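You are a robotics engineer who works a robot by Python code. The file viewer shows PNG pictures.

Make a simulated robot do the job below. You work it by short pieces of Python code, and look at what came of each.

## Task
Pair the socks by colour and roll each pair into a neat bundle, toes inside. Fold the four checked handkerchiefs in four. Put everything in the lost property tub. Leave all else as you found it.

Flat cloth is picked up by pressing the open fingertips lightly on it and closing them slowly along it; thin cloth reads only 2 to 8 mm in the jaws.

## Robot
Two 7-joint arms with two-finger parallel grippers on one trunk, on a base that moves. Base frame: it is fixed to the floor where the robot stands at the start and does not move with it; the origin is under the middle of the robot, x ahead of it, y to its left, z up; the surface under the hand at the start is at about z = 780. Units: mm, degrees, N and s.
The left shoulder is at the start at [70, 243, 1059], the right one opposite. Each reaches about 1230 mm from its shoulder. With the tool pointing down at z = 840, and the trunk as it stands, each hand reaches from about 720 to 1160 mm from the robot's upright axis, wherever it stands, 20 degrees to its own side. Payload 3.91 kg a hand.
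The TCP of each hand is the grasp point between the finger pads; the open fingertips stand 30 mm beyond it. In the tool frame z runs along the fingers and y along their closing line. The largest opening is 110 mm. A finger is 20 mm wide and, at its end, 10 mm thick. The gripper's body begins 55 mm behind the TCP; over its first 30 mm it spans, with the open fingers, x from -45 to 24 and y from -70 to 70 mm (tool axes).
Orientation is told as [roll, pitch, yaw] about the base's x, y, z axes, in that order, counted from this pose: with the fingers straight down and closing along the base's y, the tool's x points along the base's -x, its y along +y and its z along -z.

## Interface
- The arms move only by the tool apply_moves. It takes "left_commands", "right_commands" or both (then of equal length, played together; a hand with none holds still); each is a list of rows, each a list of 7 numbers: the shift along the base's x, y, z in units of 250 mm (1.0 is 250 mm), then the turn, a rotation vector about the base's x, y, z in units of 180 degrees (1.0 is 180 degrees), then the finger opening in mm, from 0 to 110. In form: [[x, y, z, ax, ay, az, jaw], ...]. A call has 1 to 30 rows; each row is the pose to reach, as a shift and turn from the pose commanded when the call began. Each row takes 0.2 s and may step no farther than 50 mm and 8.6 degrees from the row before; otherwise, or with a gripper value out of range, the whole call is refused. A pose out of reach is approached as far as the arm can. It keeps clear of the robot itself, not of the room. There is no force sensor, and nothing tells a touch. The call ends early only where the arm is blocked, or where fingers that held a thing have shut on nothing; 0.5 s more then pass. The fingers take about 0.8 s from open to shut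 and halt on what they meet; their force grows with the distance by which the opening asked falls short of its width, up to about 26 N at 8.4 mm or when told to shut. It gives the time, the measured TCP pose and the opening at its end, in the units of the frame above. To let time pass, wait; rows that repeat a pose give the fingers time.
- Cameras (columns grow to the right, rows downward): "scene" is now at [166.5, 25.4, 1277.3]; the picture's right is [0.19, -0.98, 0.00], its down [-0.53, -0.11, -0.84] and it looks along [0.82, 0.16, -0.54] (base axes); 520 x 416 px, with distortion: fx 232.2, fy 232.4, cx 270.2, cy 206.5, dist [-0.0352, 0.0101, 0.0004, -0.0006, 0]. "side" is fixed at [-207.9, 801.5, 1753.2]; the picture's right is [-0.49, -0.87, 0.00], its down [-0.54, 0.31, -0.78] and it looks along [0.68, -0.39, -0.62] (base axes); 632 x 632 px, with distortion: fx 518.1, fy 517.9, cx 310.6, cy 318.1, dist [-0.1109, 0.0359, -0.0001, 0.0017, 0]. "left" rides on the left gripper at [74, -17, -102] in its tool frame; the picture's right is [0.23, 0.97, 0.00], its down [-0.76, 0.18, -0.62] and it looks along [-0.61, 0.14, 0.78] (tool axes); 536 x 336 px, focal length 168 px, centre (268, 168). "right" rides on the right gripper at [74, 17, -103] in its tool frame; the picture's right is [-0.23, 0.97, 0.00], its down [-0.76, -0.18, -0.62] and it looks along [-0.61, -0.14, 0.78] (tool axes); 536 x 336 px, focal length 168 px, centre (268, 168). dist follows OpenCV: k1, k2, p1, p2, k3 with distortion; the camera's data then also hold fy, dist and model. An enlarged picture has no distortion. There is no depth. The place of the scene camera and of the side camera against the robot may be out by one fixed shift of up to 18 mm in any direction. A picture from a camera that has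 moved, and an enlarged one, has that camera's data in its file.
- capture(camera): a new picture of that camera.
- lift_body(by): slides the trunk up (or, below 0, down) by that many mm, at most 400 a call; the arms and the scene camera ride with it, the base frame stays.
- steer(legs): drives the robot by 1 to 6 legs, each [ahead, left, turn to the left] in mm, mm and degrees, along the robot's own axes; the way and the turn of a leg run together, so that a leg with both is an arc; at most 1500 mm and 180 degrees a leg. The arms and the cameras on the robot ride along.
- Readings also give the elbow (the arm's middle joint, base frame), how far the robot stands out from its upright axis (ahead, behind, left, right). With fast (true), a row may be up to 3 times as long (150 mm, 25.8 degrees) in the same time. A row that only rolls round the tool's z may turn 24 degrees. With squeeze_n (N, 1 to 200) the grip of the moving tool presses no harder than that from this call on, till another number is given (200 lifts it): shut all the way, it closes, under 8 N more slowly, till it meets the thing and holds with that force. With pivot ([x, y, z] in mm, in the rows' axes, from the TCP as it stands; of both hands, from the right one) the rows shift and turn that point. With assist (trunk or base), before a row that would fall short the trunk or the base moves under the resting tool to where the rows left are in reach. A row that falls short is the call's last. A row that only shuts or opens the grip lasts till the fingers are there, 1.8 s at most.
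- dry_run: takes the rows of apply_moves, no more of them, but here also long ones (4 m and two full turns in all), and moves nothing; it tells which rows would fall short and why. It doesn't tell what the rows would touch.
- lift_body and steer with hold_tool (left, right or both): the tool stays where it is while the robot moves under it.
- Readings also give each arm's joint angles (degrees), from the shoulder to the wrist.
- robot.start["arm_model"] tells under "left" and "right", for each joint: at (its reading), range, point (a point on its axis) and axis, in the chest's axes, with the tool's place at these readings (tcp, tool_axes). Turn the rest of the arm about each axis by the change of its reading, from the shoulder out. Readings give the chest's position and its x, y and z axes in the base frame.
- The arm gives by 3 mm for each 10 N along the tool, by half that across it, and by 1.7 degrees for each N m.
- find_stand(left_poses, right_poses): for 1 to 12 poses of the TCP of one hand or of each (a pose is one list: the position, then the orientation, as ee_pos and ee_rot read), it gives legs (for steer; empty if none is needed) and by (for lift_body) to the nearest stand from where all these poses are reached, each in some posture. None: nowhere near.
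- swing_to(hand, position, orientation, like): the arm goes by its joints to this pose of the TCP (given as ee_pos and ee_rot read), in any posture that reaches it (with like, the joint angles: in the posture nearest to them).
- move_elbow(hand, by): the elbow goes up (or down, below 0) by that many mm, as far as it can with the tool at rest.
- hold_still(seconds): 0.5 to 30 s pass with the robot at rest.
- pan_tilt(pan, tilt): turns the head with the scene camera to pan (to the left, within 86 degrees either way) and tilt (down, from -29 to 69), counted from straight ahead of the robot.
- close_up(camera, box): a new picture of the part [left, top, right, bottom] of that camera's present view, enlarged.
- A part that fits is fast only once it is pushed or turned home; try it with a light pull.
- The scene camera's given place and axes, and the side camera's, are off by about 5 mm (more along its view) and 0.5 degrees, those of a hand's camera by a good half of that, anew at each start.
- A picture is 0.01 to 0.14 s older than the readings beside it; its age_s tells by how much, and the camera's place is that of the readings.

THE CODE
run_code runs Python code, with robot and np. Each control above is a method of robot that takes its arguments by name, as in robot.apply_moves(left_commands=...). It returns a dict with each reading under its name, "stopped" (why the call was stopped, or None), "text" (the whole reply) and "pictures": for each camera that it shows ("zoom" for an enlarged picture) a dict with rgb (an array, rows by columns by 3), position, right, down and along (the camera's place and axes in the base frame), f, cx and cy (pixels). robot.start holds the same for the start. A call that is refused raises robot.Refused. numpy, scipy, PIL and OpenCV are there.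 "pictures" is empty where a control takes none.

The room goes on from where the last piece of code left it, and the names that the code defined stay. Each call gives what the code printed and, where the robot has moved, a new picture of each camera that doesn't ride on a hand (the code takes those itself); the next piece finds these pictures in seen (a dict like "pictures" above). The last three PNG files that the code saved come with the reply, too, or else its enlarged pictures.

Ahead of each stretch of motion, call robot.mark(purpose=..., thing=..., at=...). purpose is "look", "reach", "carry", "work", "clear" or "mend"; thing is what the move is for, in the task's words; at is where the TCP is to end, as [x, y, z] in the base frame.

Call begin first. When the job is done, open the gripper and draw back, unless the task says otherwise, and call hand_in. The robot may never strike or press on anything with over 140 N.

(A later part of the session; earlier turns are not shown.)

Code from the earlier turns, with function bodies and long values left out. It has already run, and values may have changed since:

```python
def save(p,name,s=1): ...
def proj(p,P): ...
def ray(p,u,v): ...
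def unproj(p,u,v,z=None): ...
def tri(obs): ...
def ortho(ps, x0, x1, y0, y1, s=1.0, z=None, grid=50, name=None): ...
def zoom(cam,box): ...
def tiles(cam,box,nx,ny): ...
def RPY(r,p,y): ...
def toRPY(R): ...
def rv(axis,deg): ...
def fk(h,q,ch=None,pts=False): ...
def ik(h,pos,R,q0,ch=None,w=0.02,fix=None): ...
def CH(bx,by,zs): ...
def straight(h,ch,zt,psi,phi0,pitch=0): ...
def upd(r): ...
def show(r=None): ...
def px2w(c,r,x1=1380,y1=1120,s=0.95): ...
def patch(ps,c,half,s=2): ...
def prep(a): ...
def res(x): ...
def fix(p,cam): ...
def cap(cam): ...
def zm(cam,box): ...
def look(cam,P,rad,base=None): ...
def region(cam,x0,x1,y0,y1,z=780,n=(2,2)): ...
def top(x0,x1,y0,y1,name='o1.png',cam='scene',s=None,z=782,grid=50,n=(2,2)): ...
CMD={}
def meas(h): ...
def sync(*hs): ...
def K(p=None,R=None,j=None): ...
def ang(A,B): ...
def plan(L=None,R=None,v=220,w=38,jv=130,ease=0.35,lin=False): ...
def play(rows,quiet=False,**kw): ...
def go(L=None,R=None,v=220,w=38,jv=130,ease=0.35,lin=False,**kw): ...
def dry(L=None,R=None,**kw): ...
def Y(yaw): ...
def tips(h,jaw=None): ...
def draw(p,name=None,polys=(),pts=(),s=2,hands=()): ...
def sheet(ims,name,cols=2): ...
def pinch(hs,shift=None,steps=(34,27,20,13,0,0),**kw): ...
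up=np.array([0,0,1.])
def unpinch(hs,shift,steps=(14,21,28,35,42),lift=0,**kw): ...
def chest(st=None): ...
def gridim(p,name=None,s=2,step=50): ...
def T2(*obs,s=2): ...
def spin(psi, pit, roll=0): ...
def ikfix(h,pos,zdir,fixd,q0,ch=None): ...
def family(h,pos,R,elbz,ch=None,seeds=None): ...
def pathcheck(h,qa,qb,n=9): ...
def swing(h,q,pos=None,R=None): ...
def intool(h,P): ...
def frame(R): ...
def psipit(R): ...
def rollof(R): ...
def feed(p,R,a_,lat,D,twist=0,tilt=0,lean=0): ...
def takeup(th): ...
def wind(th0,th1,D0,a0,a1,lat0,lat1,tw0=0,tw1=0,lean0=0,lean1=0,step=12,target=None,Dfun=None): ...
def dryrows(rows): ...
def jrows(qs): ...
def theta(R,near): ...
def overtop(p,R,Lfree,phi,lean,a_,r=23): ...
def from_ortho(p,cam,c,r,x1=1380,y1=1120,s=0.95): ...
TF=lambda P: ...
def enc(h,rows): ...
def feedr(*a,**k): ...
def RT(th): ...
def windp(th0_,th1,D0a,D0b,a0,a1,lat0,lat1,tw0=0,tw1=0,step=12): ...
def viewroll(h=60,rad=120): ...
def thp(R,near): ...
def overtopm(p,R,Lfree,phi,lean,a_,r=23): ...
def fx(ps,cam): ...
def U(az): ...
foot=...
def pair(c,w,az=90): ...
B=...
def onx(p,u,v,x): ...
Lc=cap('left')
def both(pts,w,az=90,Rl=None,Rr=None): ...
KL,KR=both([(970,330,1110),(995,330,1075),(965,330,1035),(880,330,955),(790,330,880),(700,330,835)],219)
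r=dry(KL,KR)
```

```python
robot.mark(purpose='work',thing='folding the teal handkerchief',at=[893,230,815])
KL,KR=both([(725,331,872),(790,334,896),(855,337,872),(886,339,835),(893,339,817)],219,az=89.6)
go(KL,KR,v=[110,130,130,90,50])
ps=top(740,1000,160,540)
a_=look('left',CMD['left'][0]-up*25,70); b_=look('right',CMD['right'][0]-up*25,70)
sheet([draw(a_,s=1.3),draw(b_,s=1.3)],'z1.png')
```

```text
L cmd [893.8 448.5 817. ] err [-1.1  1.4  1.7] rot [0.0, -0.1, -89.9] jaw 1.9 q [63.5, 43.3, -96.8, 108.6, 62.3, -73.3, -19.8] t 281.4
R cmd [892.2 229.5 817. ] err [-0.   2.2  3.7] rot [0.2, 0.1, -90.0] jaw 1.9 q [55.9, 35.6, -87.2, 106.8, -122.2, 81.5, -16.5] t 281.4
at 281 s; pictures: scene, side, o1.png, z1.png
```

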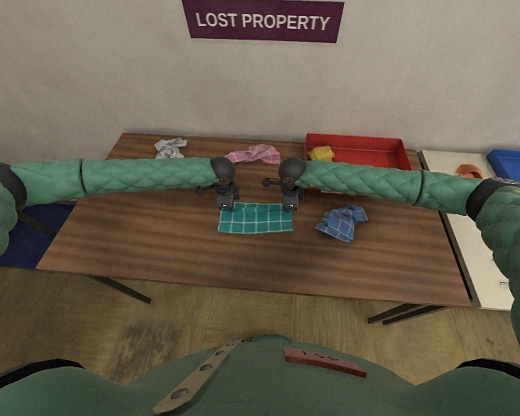

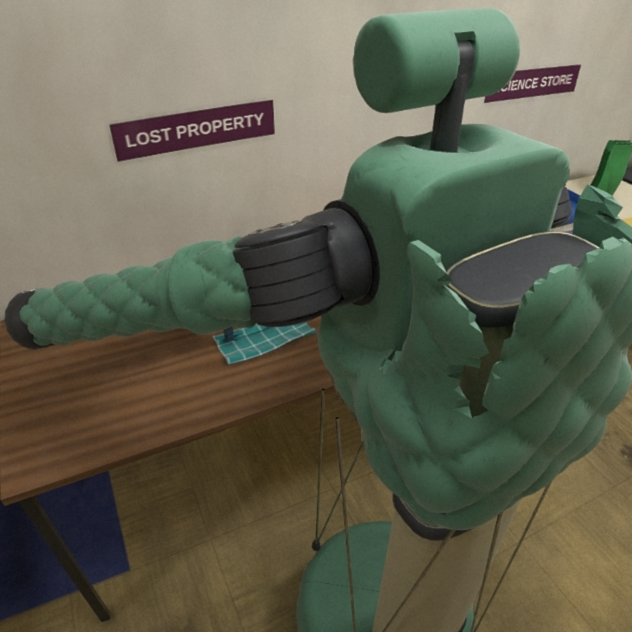

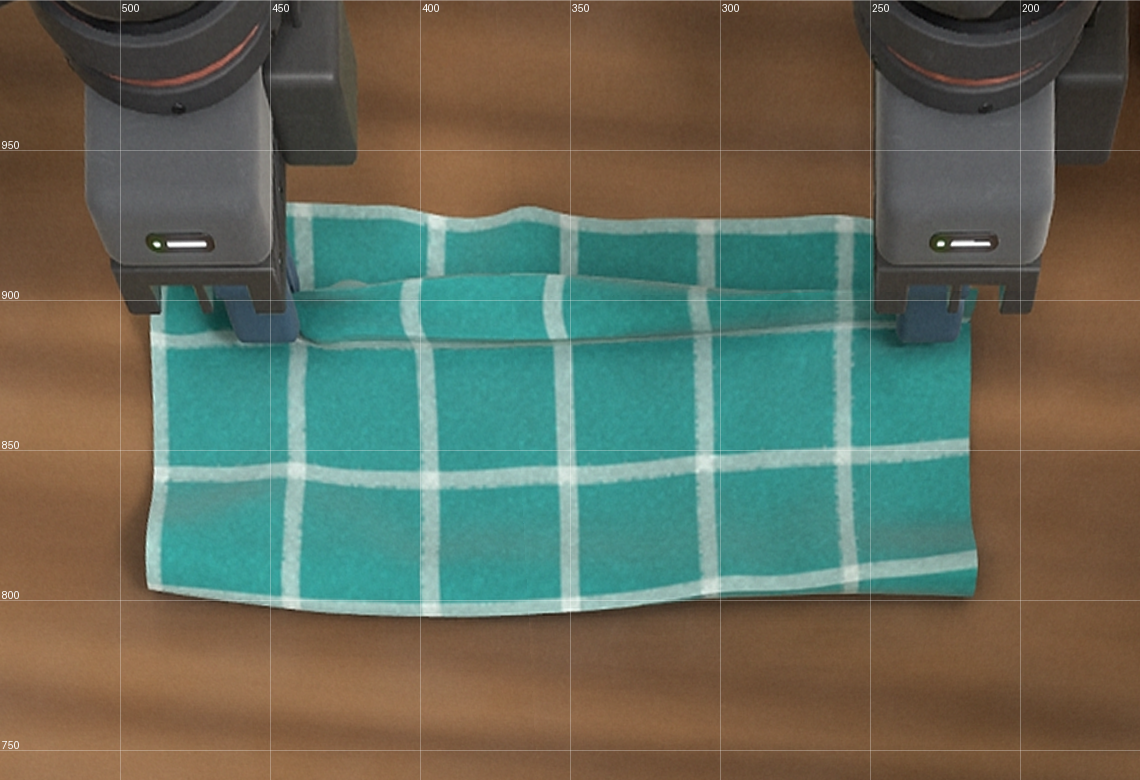

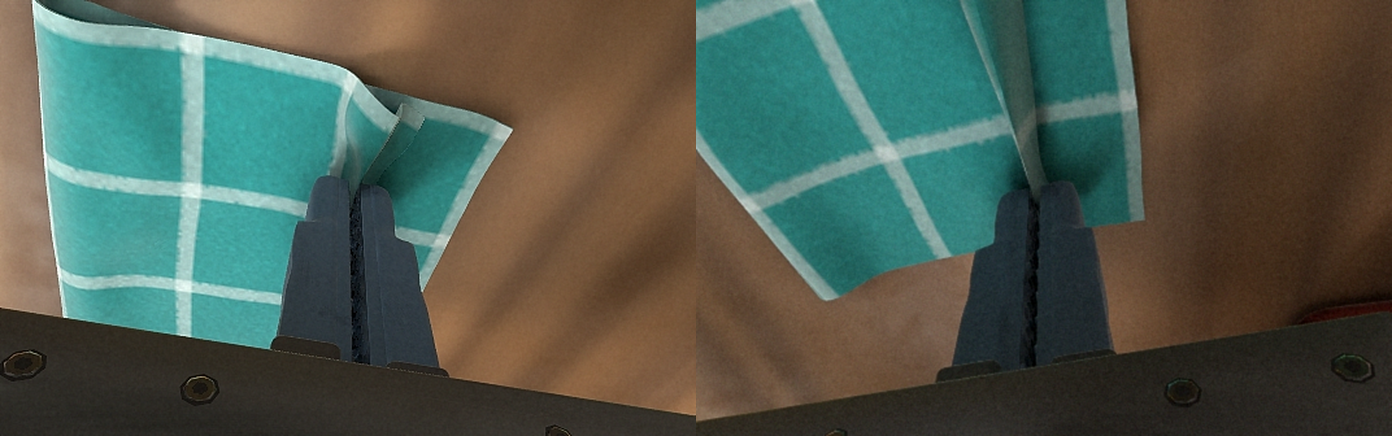

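```python
robot.mark(purpose='clear',thing='teal handkerchief',at=[900,230,900])
go([K(CMD['left'][0]+[1,0,0])],[K(CMD['right'][0]+[-5,0,-2])],v=30)
unpinch(('left','right'),{'left':U(180),'right':U(180)},steps=(13,24,36,48),lift=0)
go([K(CMD['left'][0]+[0,3,35]),K([900,560,920])],[K(CMD['right'][0]+[0,0,35]),K([880,290,900])],v=140)
ps=top(740,1000,160,540)
b_=cap('right'); sheet([draw(b_,s=1.6)],'z1.png',1)
```

```text
L cmd [894.8 448.5 817. ] err [-1.   1.3  0.4] rot [0.0, -0.1, -89.9] jaw 1.9 q [63.5, 43.3, -96.8, 108.5, 62.3, -73.2, -19.9] t 282.2
R cmd [887.2 229.5 815. ] err [0.5 2.3 0.5] rot [0.1, 0.2, -90.0] jaw 1.9 q [55.5, 35.7, -87.4, 107.0, -122.6, 81.3, -16.2] t 282.2
L cmd [915.8 448.5 817. ] err [-0.6  0.1  0.3] rot [-0.2, -0.2, -89.8] jaw 48.1 q [63.8, 42.3, -96.0, 105.9, 63.7, -73.1, -21.9] t 284.2
R cmd [908.2 229.5 815. ] err [-0.5 -0.1  0.4] rot [0.0, 0.2, -90.0] jaw 47.7 q [56.1, 35.2, -86.9, 104.7, -121.6, 80.9, -18.1] t 284.2
L cmd [900. 560. 920.] err [-0.7  0.6  0.2] rot [-0.2, -0.3, -89.8] jaw 48.1 q [69.9, 56.1, -94.1, 115.3, 70.3, -76.1, -28.4] t 286.3
R cmd [880. 290. 900.] err [-0.1 -0.3  0.5] rot [0.0, 0.1, -90.1] jaw 47.7 q [60.2, 31.5, -85.5, 111.1, -118.1, 88.2, -10.4] t 286.3
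at 286 s; pictures: scene, side, o1.png, z1.png
```

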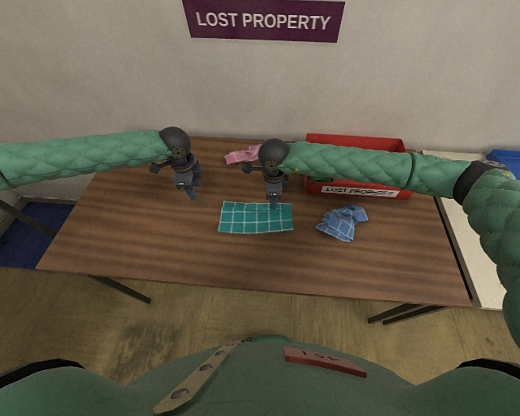

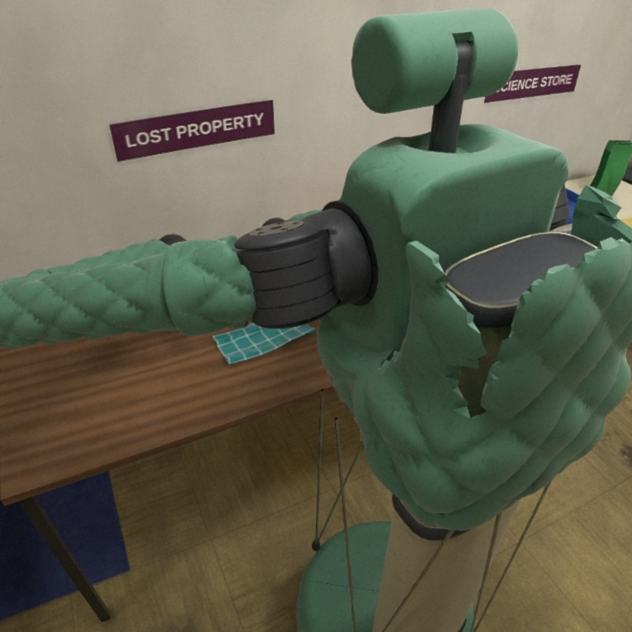

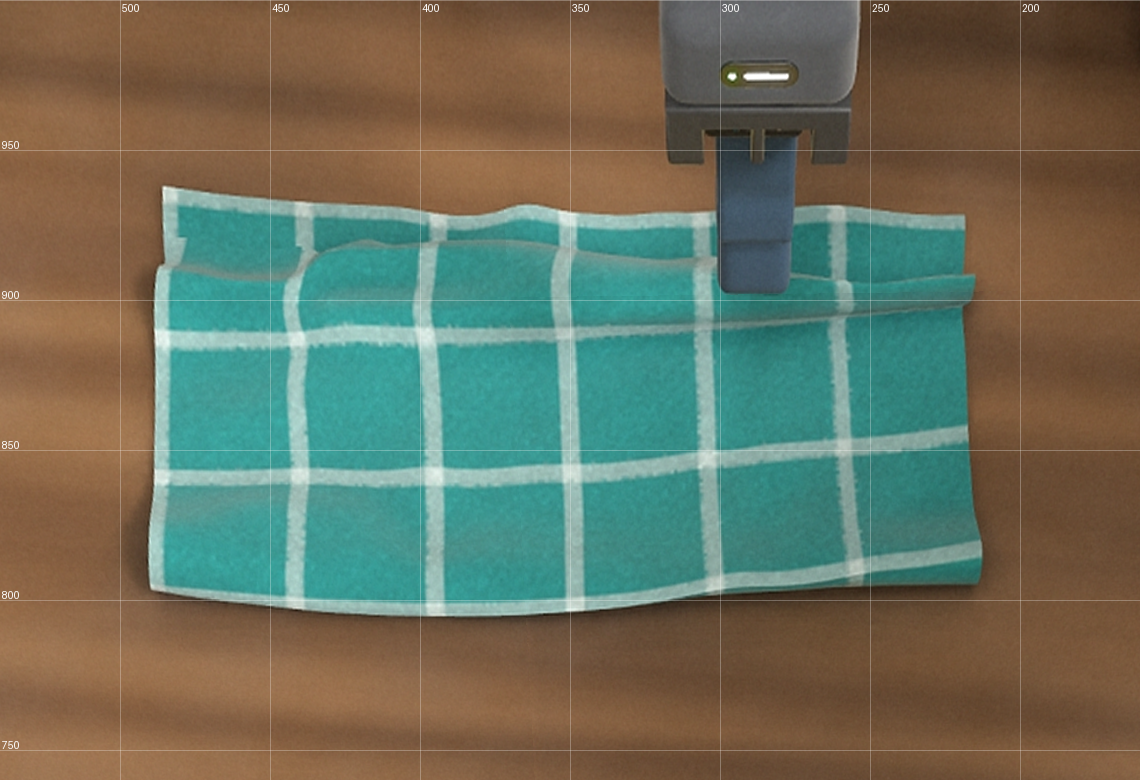

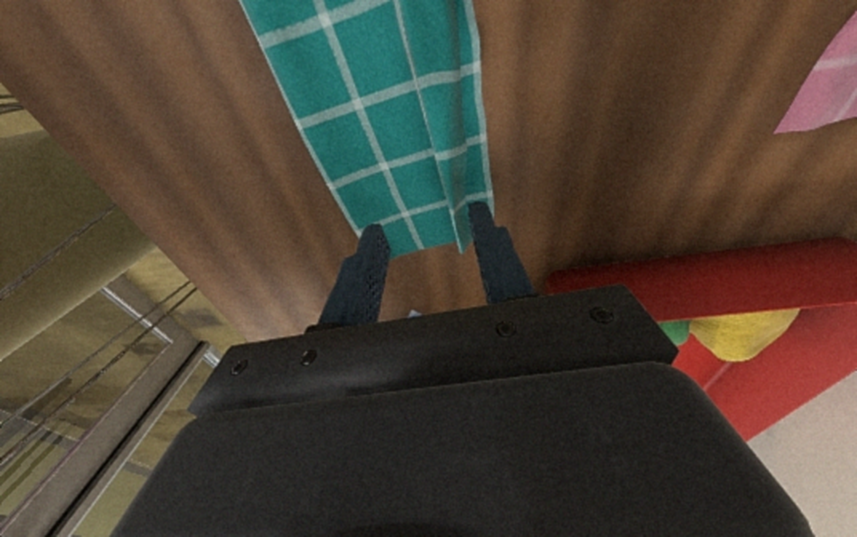

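```python
A=look('left',[905,470,790],50); C_=look('right',[905,225,790],45); B1=look('scene',[905,230,790],40); B2=look('scene',[905,470,790],40)
sheet([draw(x,s=1.3) for x in (A,C_,B2,B1)],'z1.png')
```

```text
at 286 s; pictures: z1.png
```

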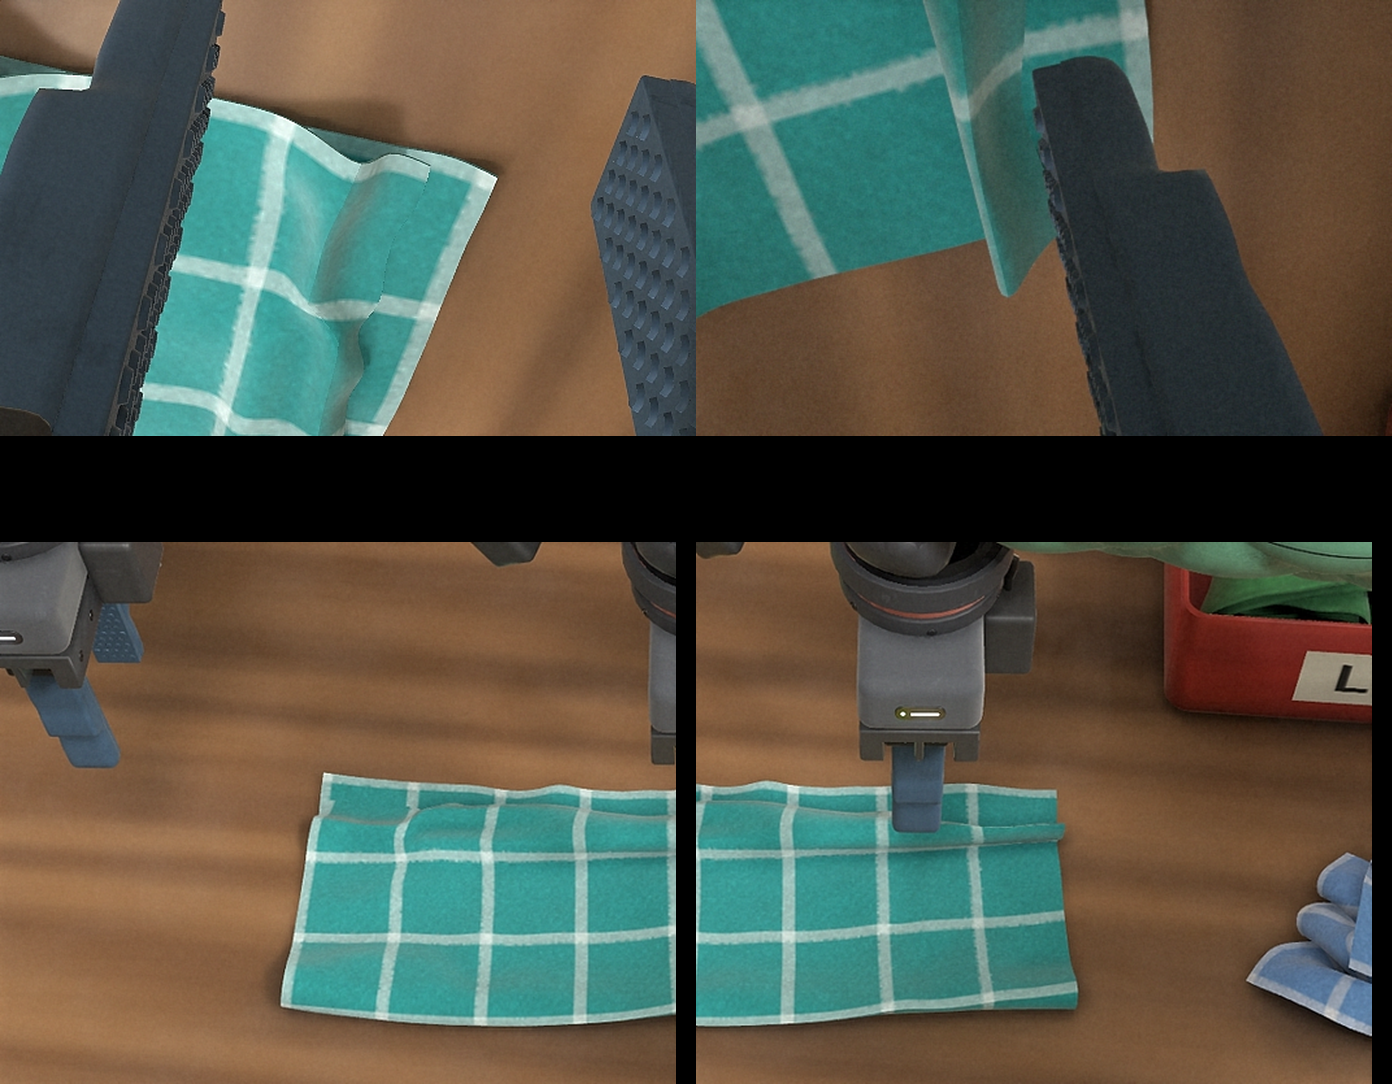

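```python
robot.mark(purpose='work',thing='smoothing the teal handkerchief',at=[900,234,811])
go([K([894,480,850],Y(-90),28),K([894,464,822]),K([894,464,811.2])],[K([891,238,850],Y(-90),26),K([890,234,822]),K([890,234,811.2])],v=[160,100,40])
a0_=look('left',CMD['left'][0]-up*25,55); b0_=look('right',CMD['right'][0]-up*25,55)
rows={}
for h,d in (('left',15),('right',18)):
    p_,R_,j=CMD[h]; rows[h]=[[p_+U(0)*d*s/2,R_,j+d*s] for s in (.25,.5,.75,1,1)]
play(rows)
a_=look('left',CMD['left'][0]-up*25,55); b_=look('right',CMD['right'][0]-up*25,55)
sheet([draw(x,s=1.3) for x in (a0_,b0_,a_,b_)],'z1.png')
```

```text
L cmd [894.  464.  811.2] err [-0.8 -0.5  0.7] rot [0.0, -0.1, -89.9] jaw 26.3 q [63.1, 44.4, -96.9, 108.4, 62.2, -72.5, -21.0] t 288.9
R cmd [890.  234.  811.2] err [0.4 0.1 1.2] rot [0.3, -0.2, -90.0] jaw 25.5 q [55.9, 35.2, -88.0, 106.3, -122.7, 81.1, -16.1] t 288.9
L cmd [901.5 464.  811.2] err [-1.2 -0.3  0.7] rot [0.2, -0.2, -90.0] jaw 42.5 q [63.2, 44.2, -96.6, 107.6, 62.3, -72.2, -21.6] t 290.1
R cmd [899.  234.  811.2] err [-0.6  0.5  1.1] rot [0.0, -0.2, -89.8] jaw 44.0 q [56.2, 34.9, -87.8, 105.3, -122.0, 81.1, -17.1] t 290.1
at 290 s; pictures: scene, side, z1.png
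```

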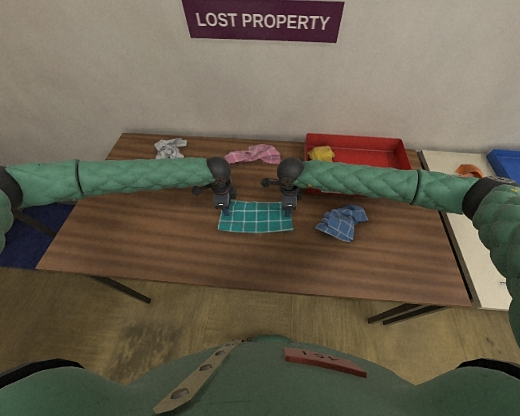

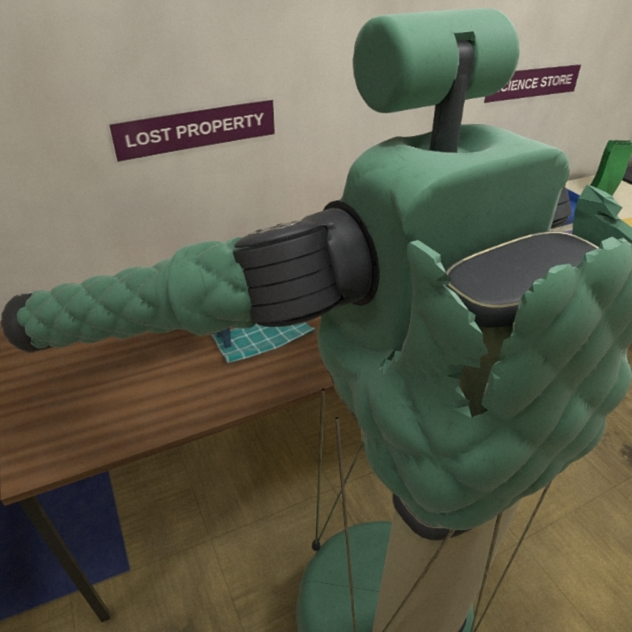

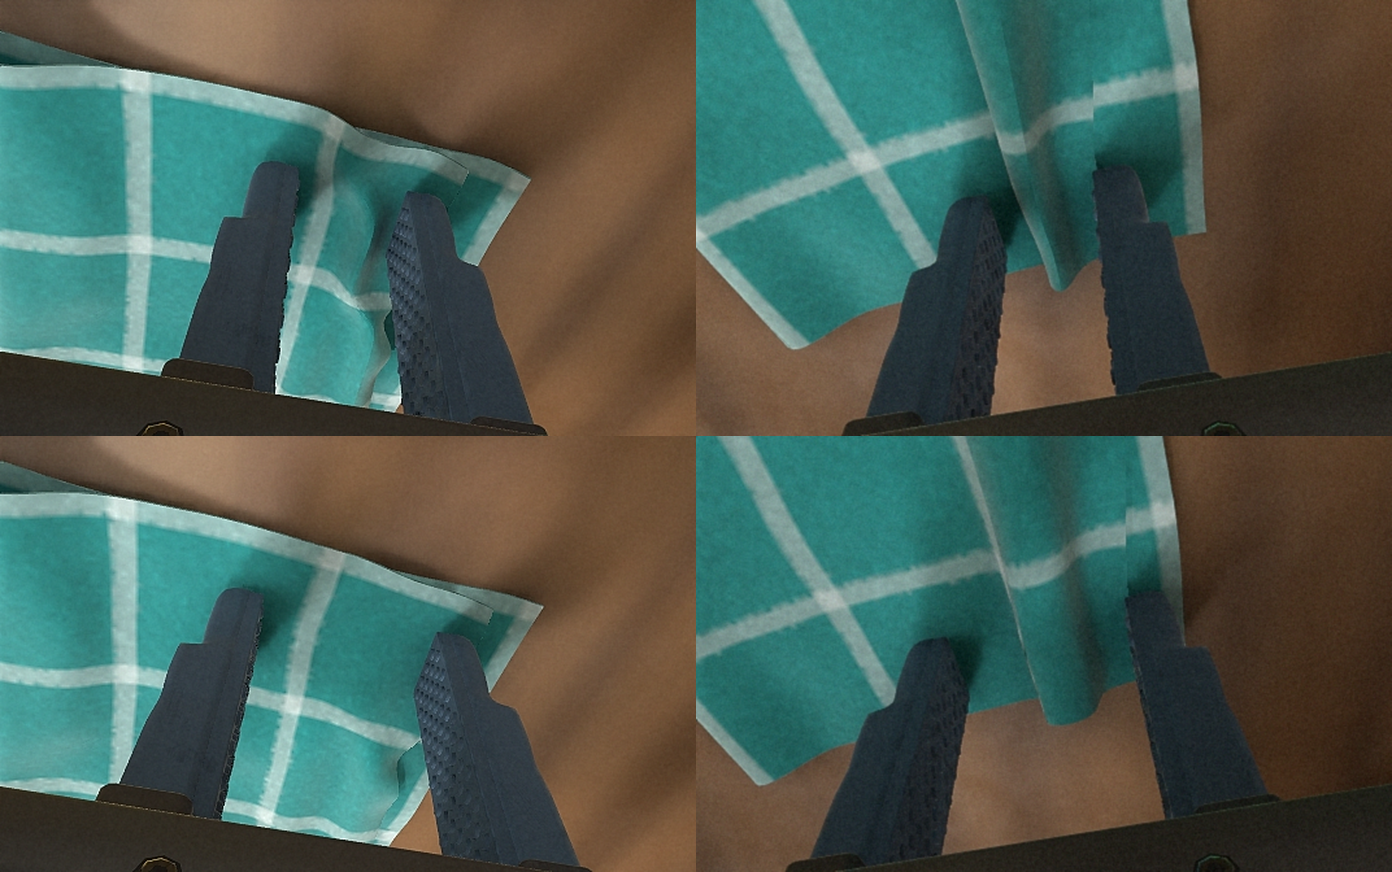

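```python
import inspect
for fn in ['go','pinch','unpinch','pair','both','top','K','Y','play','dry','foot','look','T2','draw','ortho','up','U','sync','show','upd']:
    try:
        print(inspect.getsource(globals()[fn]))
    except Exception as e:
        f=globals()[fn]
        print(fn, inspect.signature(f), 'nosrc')
print(CMD)
p=top(650,1360,-320,900)
```

```text
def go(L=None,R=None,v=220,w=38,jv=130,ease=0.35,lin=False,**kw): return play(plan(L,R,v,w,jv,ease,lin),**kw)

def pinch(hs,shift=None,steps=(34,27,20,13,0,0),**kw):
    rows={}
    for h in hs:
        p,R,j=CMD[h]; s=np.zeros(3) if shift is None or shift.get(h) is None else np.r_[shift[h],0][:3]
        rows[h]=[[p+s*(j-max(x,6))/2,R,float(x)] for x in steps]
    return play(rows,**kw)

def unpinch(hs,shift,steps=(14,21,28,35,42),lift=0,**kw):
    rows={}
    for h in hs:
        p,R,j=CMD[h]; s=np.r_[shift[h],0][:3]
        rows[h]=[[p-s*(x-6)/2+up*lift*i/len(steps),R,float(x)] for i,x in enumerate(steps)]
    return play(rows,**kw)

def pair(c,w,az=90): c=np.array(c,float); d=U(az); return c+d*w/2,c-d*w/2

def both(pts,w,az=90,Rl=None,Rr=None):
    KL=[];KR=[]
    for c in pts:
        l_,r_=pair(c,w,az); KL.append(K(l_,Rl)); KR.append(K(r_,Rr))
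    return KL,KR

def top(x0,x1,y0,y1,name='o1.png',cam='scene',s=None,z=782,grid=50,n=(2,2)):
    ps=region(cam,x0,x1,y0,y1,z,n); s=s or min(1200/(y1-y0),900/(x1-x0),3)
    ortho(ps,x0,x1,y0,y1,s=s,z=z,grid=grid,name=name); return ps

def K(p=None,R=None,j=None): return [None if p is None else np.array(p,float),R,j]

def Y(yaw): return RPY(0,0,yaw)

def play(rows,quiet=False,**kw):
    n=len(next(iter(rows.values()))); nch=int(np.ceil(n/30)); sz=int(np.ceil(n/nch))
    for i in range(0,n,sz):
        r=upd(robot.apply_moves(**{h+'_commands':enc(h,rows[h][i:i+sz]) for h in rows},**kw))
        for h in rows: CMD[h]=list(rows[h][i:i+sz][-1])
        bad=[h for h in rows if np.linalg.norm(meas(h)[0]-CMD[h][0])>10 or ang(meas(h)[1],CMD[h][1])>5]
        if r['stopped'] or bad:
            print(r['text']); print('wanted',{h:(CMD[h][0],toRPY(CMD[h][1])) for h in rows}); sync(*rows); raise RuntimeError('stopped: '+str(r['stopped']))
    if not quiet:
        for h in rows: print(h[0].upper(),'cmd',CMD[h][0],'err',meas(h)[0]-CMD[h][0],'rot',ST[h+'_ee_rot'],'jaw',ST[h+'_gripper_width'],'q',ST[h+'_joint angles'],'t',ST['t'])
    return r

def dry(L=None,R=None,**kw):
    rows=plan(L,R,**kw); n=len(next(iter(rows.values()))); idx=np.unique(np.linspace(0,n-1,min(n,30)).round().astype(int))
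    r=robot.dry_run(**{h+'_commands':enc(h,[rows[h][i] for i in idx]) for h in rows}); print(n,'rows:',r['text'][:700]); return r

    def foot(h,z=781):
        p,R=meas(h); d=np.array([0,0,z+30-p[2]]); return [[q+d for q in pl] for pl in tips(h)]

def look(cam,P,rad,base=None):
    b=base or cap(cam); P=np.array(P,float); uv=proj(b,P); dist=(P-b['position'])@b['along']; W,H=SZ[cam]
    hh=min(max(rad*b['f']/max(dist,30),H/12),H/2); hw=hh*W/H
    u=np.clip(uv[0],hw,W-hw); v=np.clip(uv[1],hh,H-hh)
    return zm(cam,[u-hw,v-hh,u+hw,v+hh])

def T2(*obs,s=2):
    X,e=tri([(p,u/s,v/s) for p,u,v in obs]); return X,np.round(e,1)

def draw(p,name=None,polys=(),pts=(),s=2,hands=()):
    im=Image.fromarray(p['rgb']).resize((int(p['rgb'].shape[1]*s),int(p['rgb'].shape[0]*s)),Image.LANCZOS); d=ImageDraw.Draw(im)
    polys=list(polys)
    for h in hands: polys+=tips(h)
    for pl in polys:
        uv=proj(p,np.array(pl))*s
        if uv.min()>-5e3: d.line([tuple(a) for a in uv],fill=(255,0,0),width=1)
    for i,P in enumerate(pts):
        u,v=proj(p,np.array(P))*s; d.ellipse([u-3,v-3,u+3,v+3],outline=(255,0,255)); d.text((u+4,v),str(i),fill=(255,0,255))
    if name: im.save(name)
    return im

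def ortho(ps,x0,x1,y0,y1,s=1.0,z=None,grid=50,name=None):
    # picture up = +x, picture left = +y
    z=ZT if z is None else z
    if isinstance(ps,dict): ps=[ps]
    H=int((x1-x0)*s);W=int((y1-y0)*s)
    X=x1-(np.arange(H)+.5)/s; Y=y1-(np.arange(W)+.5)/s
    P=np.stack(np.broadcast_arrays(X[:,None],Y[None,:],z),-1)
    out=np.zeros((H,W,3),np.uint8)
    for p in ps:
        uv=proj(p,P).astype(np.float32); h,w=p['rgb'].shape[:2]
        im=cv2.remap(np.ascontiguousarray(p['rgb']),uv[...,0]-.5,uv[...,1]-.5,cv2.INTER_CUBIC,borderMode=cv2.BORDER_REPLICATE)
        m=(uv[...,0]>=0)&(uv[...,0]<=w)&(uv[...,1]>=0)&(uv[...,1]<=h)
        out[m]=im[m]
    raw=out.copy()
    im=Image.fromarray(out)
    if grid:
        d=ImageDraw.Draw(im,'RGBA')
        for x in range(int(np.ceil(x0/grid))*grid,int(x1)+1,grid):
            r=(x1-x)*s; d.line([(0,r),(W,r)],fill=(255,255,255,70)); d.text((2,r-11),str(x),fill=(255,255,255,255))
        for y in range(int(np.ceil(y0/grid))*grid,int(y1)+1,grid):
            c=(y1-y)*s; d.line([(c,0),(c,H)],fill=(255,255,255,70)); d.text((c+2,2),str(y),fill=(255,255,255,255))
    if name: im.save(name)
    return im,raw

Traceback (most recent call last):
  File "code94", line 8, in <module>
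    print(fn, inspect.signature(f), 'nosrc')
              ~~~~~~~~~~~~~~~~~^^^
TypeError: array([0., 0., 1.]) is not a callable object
at 290 s; pictures: none, as the robot has not moved
```

```python
print({h:(CMD[h][0],toRPY(CMD[h][1]),CMD[h][2]) for h in CMD})
p=top(650,1360,-320,900)
pl=cap('left'); pr=cap('right'); ps=cap('scene')
sheet([draw(pl),draw(pr)],'h.png',1)
draw(ps,'s.png')
```

```text
{'left': (array([901.5, 464. , 811.2]), array([  0.,   0., -90.]), 43.0), 'right': (array([899. , 234. , 811.2]), array([  0.,   0., -90.]), 44.0)}
at 290 s; pictures: o1.png, h.png, s.png
```

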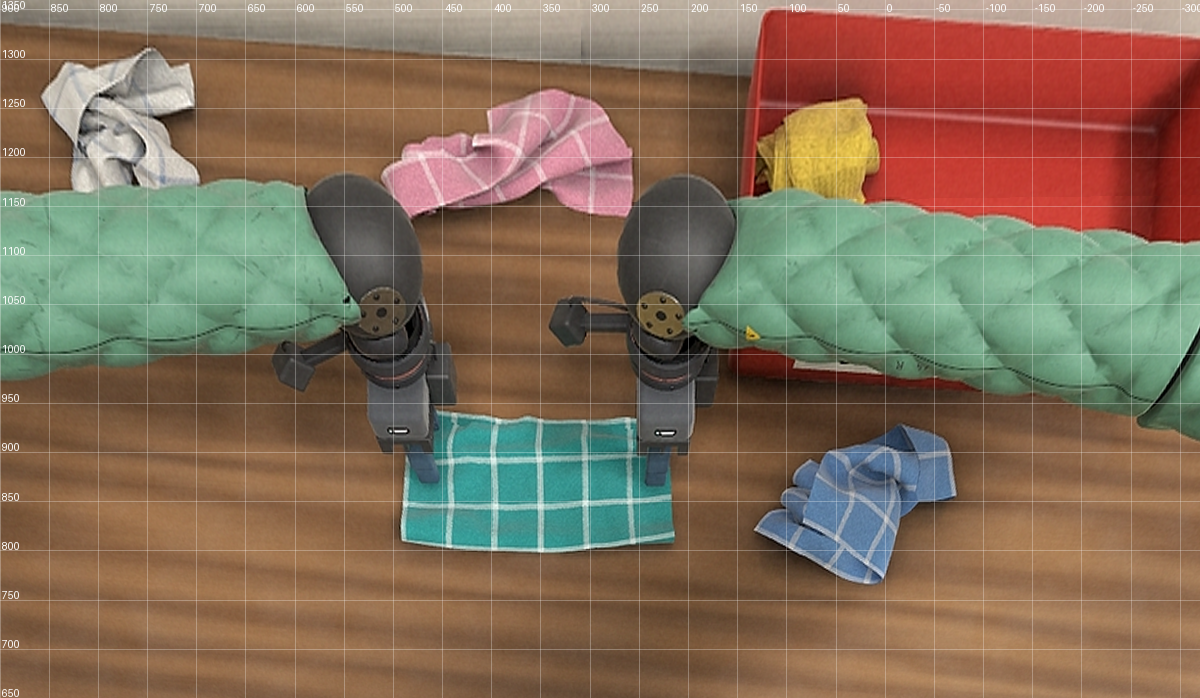

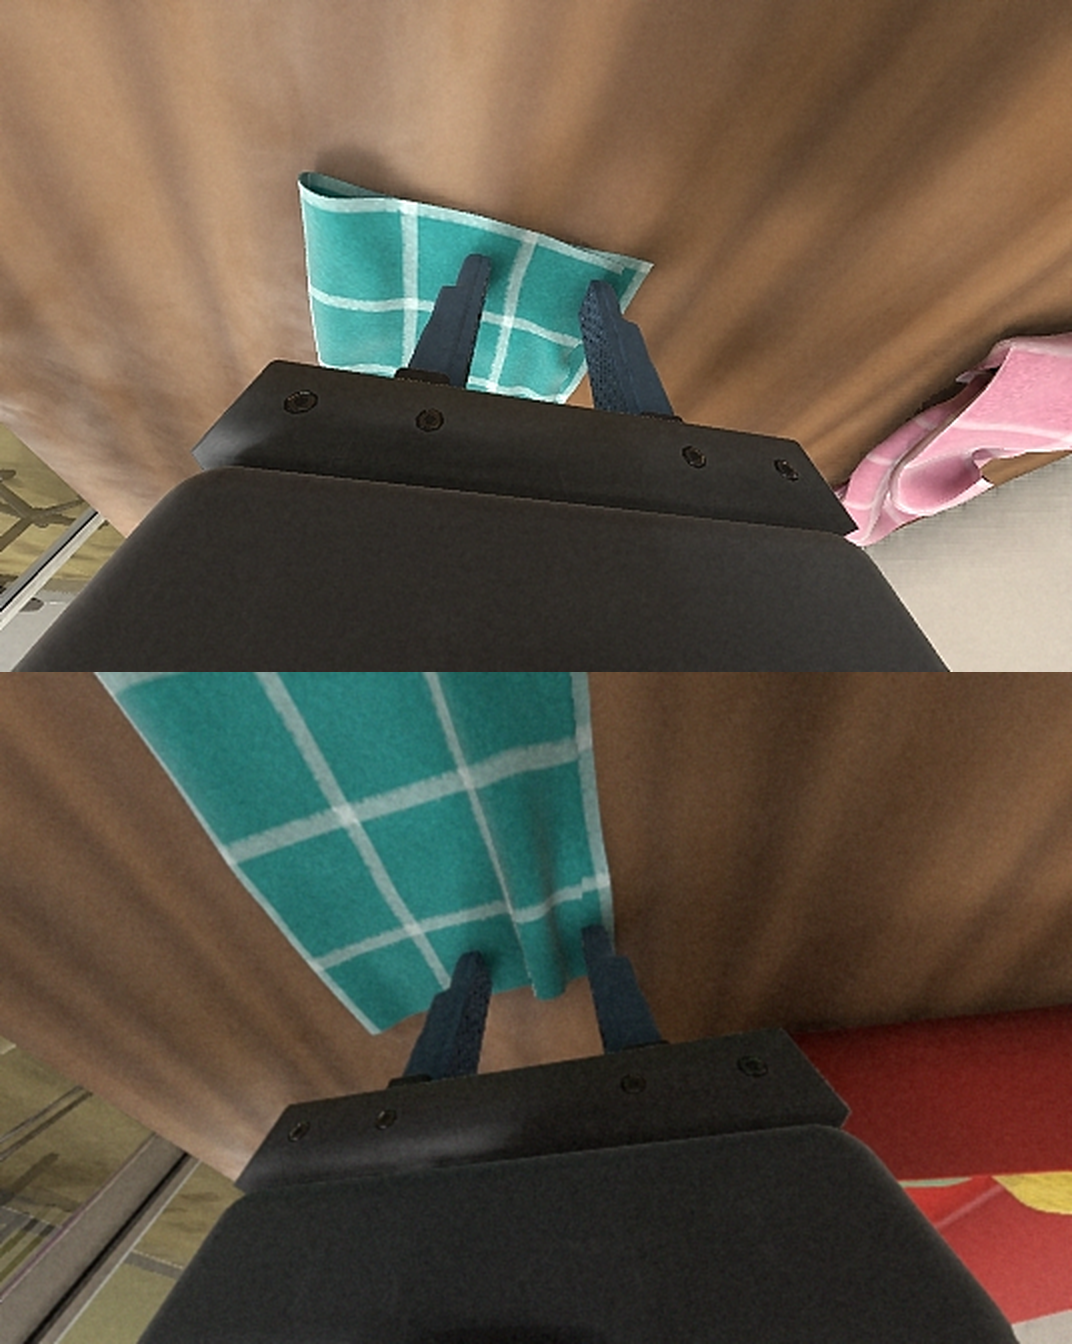

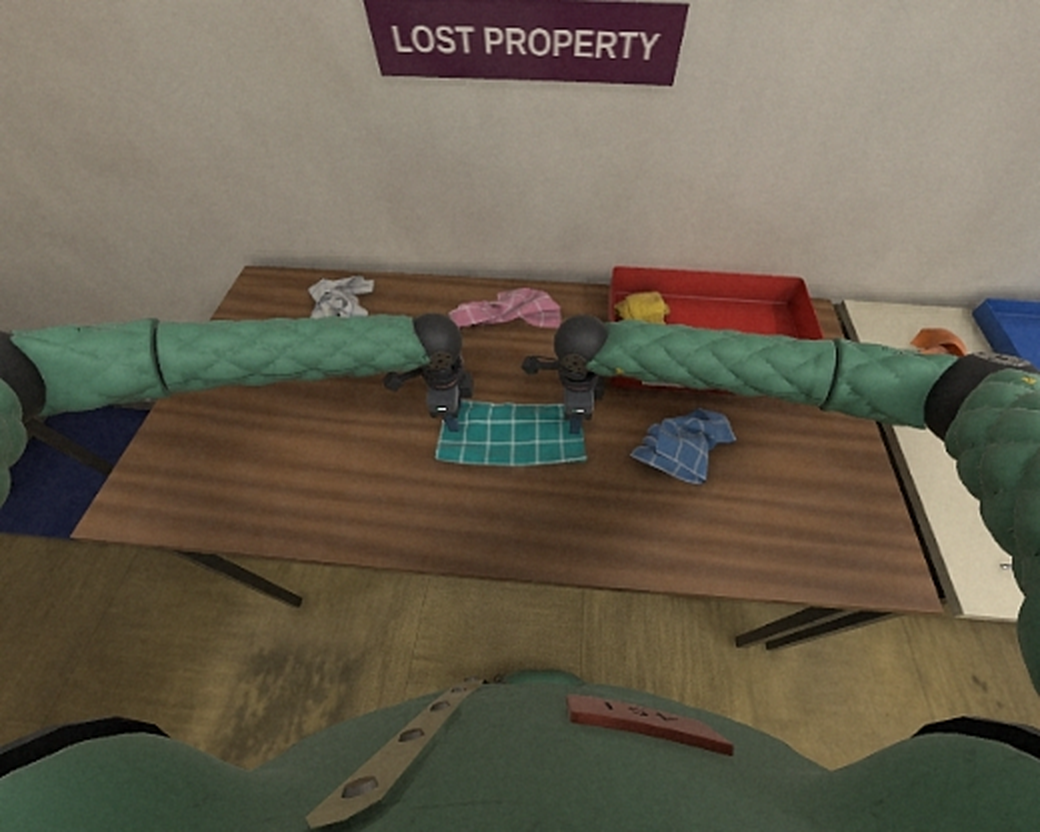

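```python
robot.mark(purpose='work',thing='teal handkerchief',at=[903.5,234,811.2])
p,R,j=CMD['right']
play({'right':[[p+[2.2,0,0],R,48.5],[p+[4.5,0,0],R,53.]]})
a=look('right',[895,240,782],60); b=look('left',[895,470,782],60)
sheet([draw(a,s=1.5),draw(b,s=1.5)],'h.png',1)
ortho([cap('right'),a],780,960,190,330,s=4,z=782,grid=20,name='o2.png')
```

```text
R cmd [903.5 234.  811.2] err [-0.9  0.   1.1] rot [0.1, 0.2, -90.1] jaw 53.3 q [56.1, 34.9, -87.6, 104.9, -121.9, 80.6, -17.3] t 290.8
at 291 s; pictures: scene, side, h.png, o2.png
```

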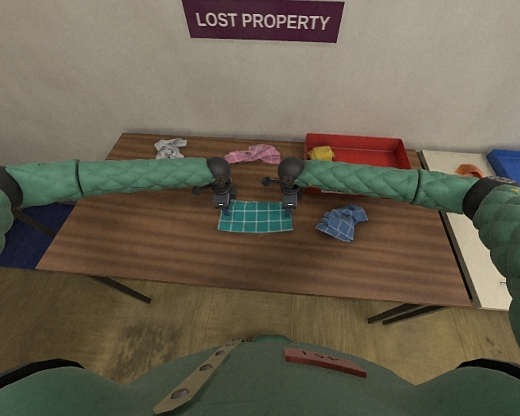

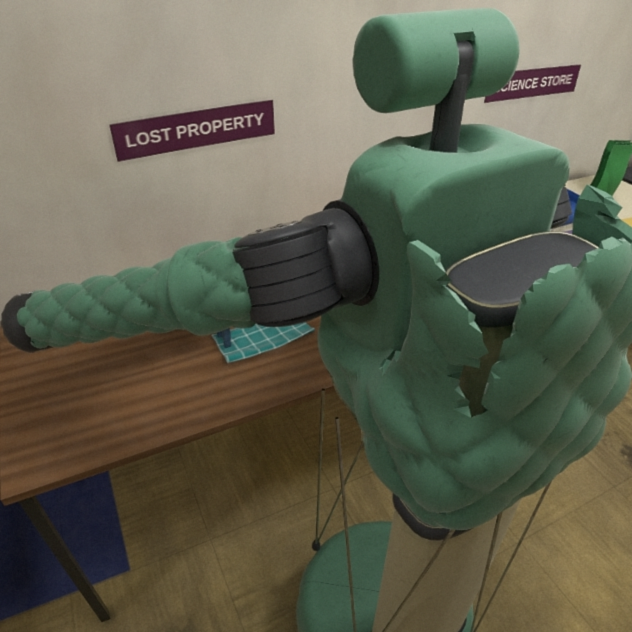

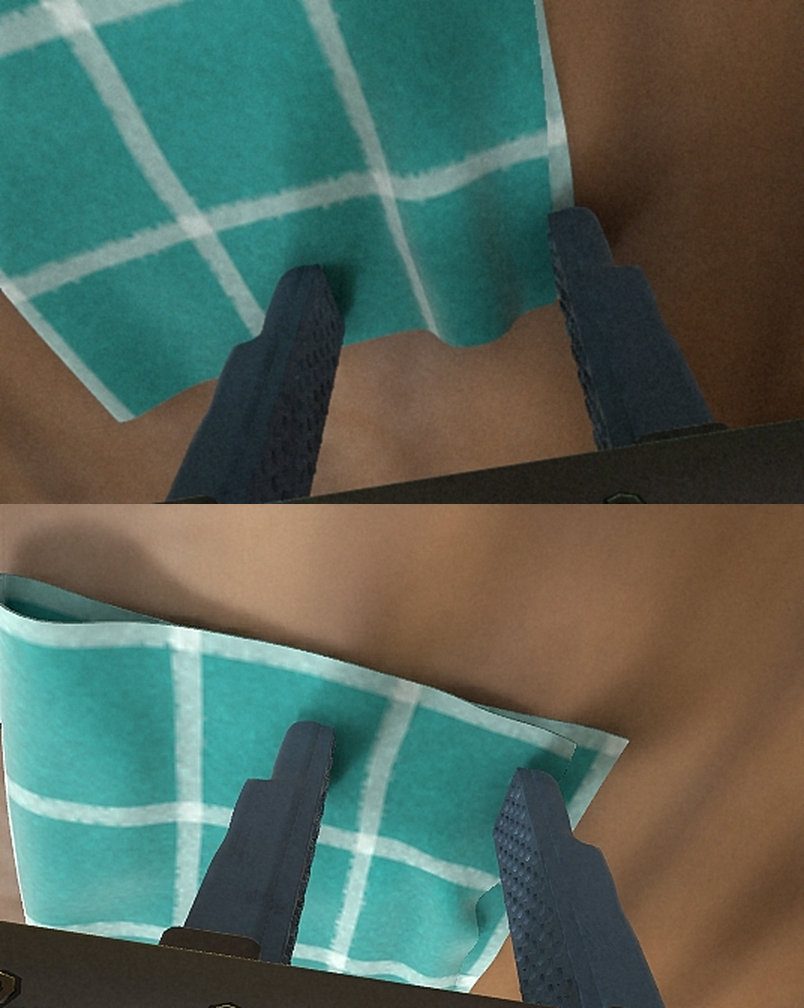

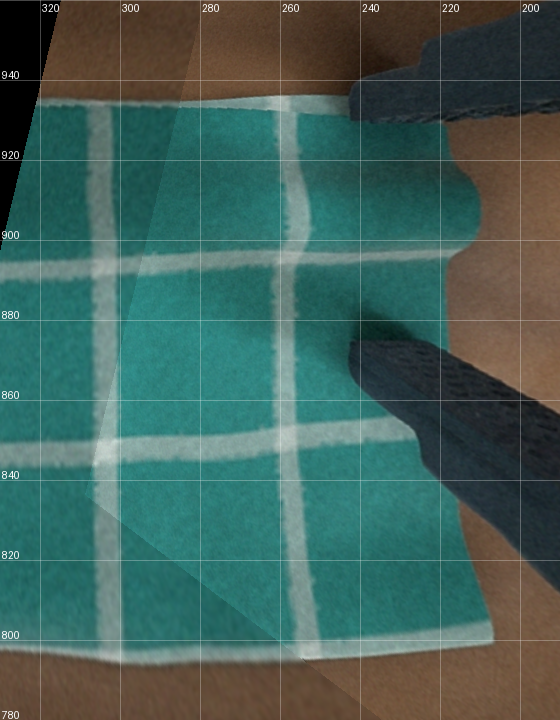

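```python
Zb=look('scene',[845,30,790],115); Zp=look('scene',[1200,380,790],115); Zw=look('scene',[1230,780,790],115)
draw(Zb,'z1.png',s=2); draw(Zp,'z2.png',s=2); draw(Zw,'z3.png',s=2)
print(Zb['rgb'].shape, show())
print(robot.start['arm_model']['right'])
```

```text
L [900.3, 463.8, 811.9] [0.2, -0.2, -90.0] jaw 42.5 q [63.2, 44.2, -96.6, 107.6, 62.3, -72.2, -21.6] elb [685.0, 889.0, 1173.0]
R [902.6, 234.0, 812.3] [0.1, 0.2, -90.1] jaw 53.3 q [56.1, 34.9, -87.6, 104.9, -121.9, 80.6, -17.3] elb [716.0, -225.0, 1106.0]
t 290.8 stopped None base [255.5, 290.0, 0.7] chest [265.7, 292.6, 1362.7]
(417, 520, 3) None
{'at': [96.55, 25.55, -82.54, 103.39, -82.22, 98.36, -101.17], 'range': [[-66.0, 170.0], [-23.0, 147.0], [-147.0, 147.0], [2.0, 144.0], [-164.0, 164.0], [-115.0, 115.0], [-172.0, 172.0]], 'point': [[60.9, -159.7, 0.7], [60.9, -246.4, 0.4], [206.2, -316.4, 18.1], [560.3, -446.6, 66.2], [626.5, -299.6, 96.3], [691.0, 29.5, 148.7], [691.9, 29.8, 93.7]], 'axis': [[0.0, -1.0, -0.0037], [0.1226, 0.0036, -0.9925], [0.8954, -0.4316, 0.109], [-0.1771, -0.1208, 0.9768], [0.1899, 0.9696, 0.1543], [-0.9808, 0.1945, -0.0152], [0.0167, 0.0059, -0.9998]], 'slides': [False, False, False, False, False, False, False], 'tcp': [694.2, 30.6, -41.2], 'tool_axes': [[-0.9999, 0.0008, -0.0167], [0.0007, 1.0, 0.0059], [0.0167, 0.0059, -0.9998]]}
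at 291 s; pictures: z1.png, z2.png, z3.png
```

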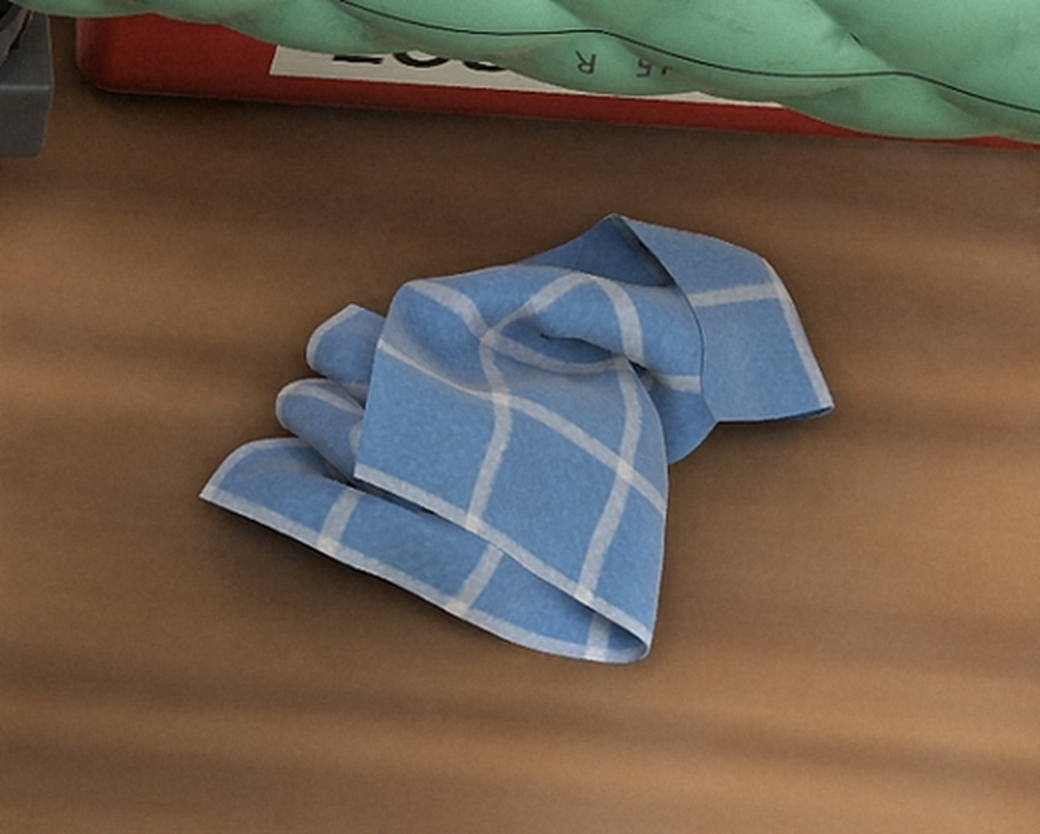

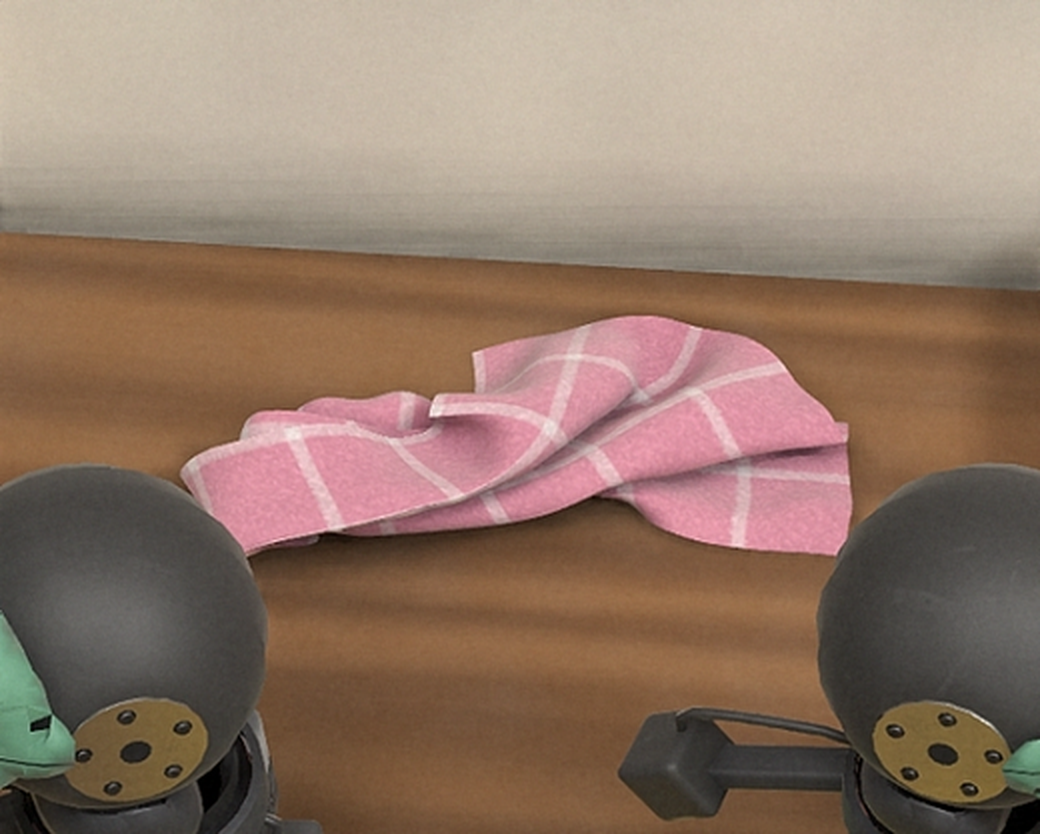

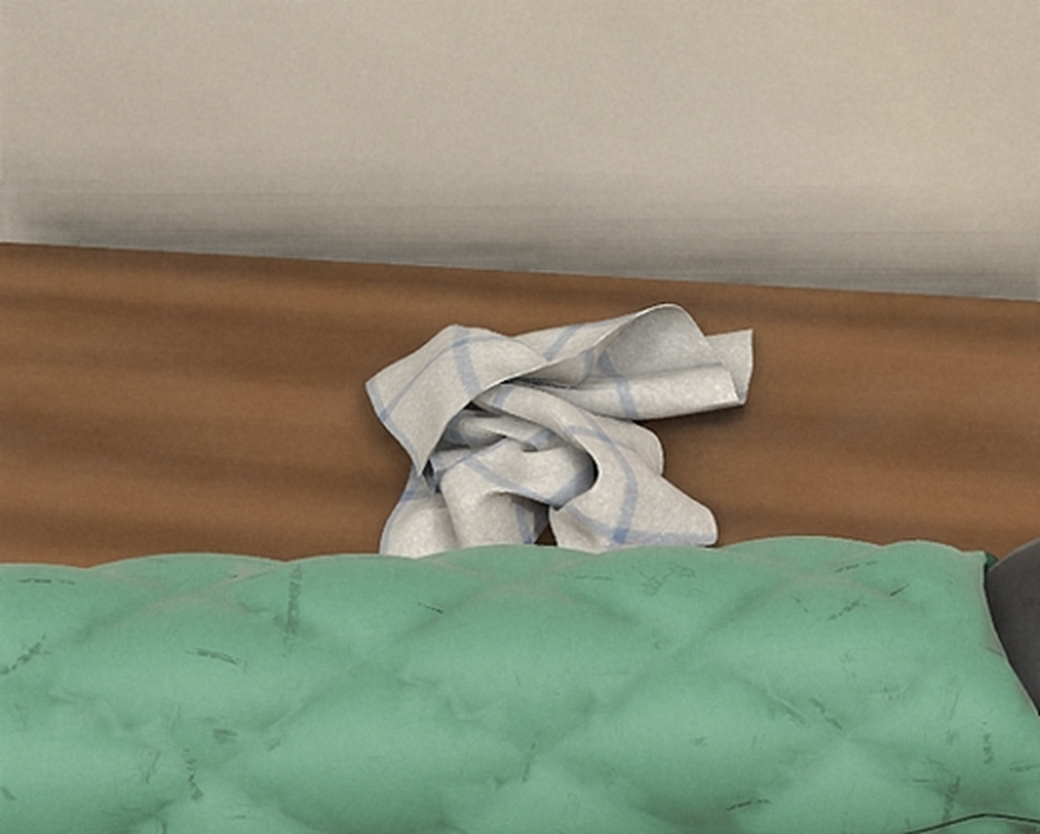

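```python
robot.mark(purpose='reach',thing='teal handkerchief',at=[866,351,860])
L=[K([901.5,466,835]),K([910,540,900],None,42),K([930,640,960],Y(-90),42)]
R=[K([903.5,235,835]),K([885,280,868],Y(-50),48),K([866,351,862],Y(1),42)]
dry(L,R,w=45)
go(L,R,w=45)
ps=top(740,1000,170,540,s=3,grid=20)
a=cap('right'); draw(a,'h.png',polys=foot('right'))
```

```text
17 rows: every row is in reach
L cmd [930. 640. 960.] err [-0.3 -0.2 -0.2] rot [0.2, -0.3, -90.0] jaw 42.5 q [72.5, 61.9, -91.8, 112.6, 74.9, -76.8, -38.0] t 294.7
R cmd [866. 351. 862.] err [-0.1  0.   0. ] rot [0.2, 0.0, 1.0] jaw 41.1 q [68.1, 24.6, -99.1, 106.9, -115.3, 78.7, -94.0] t 294.7
at 295 s; pictures: scene, side, o1.png, h.png
```

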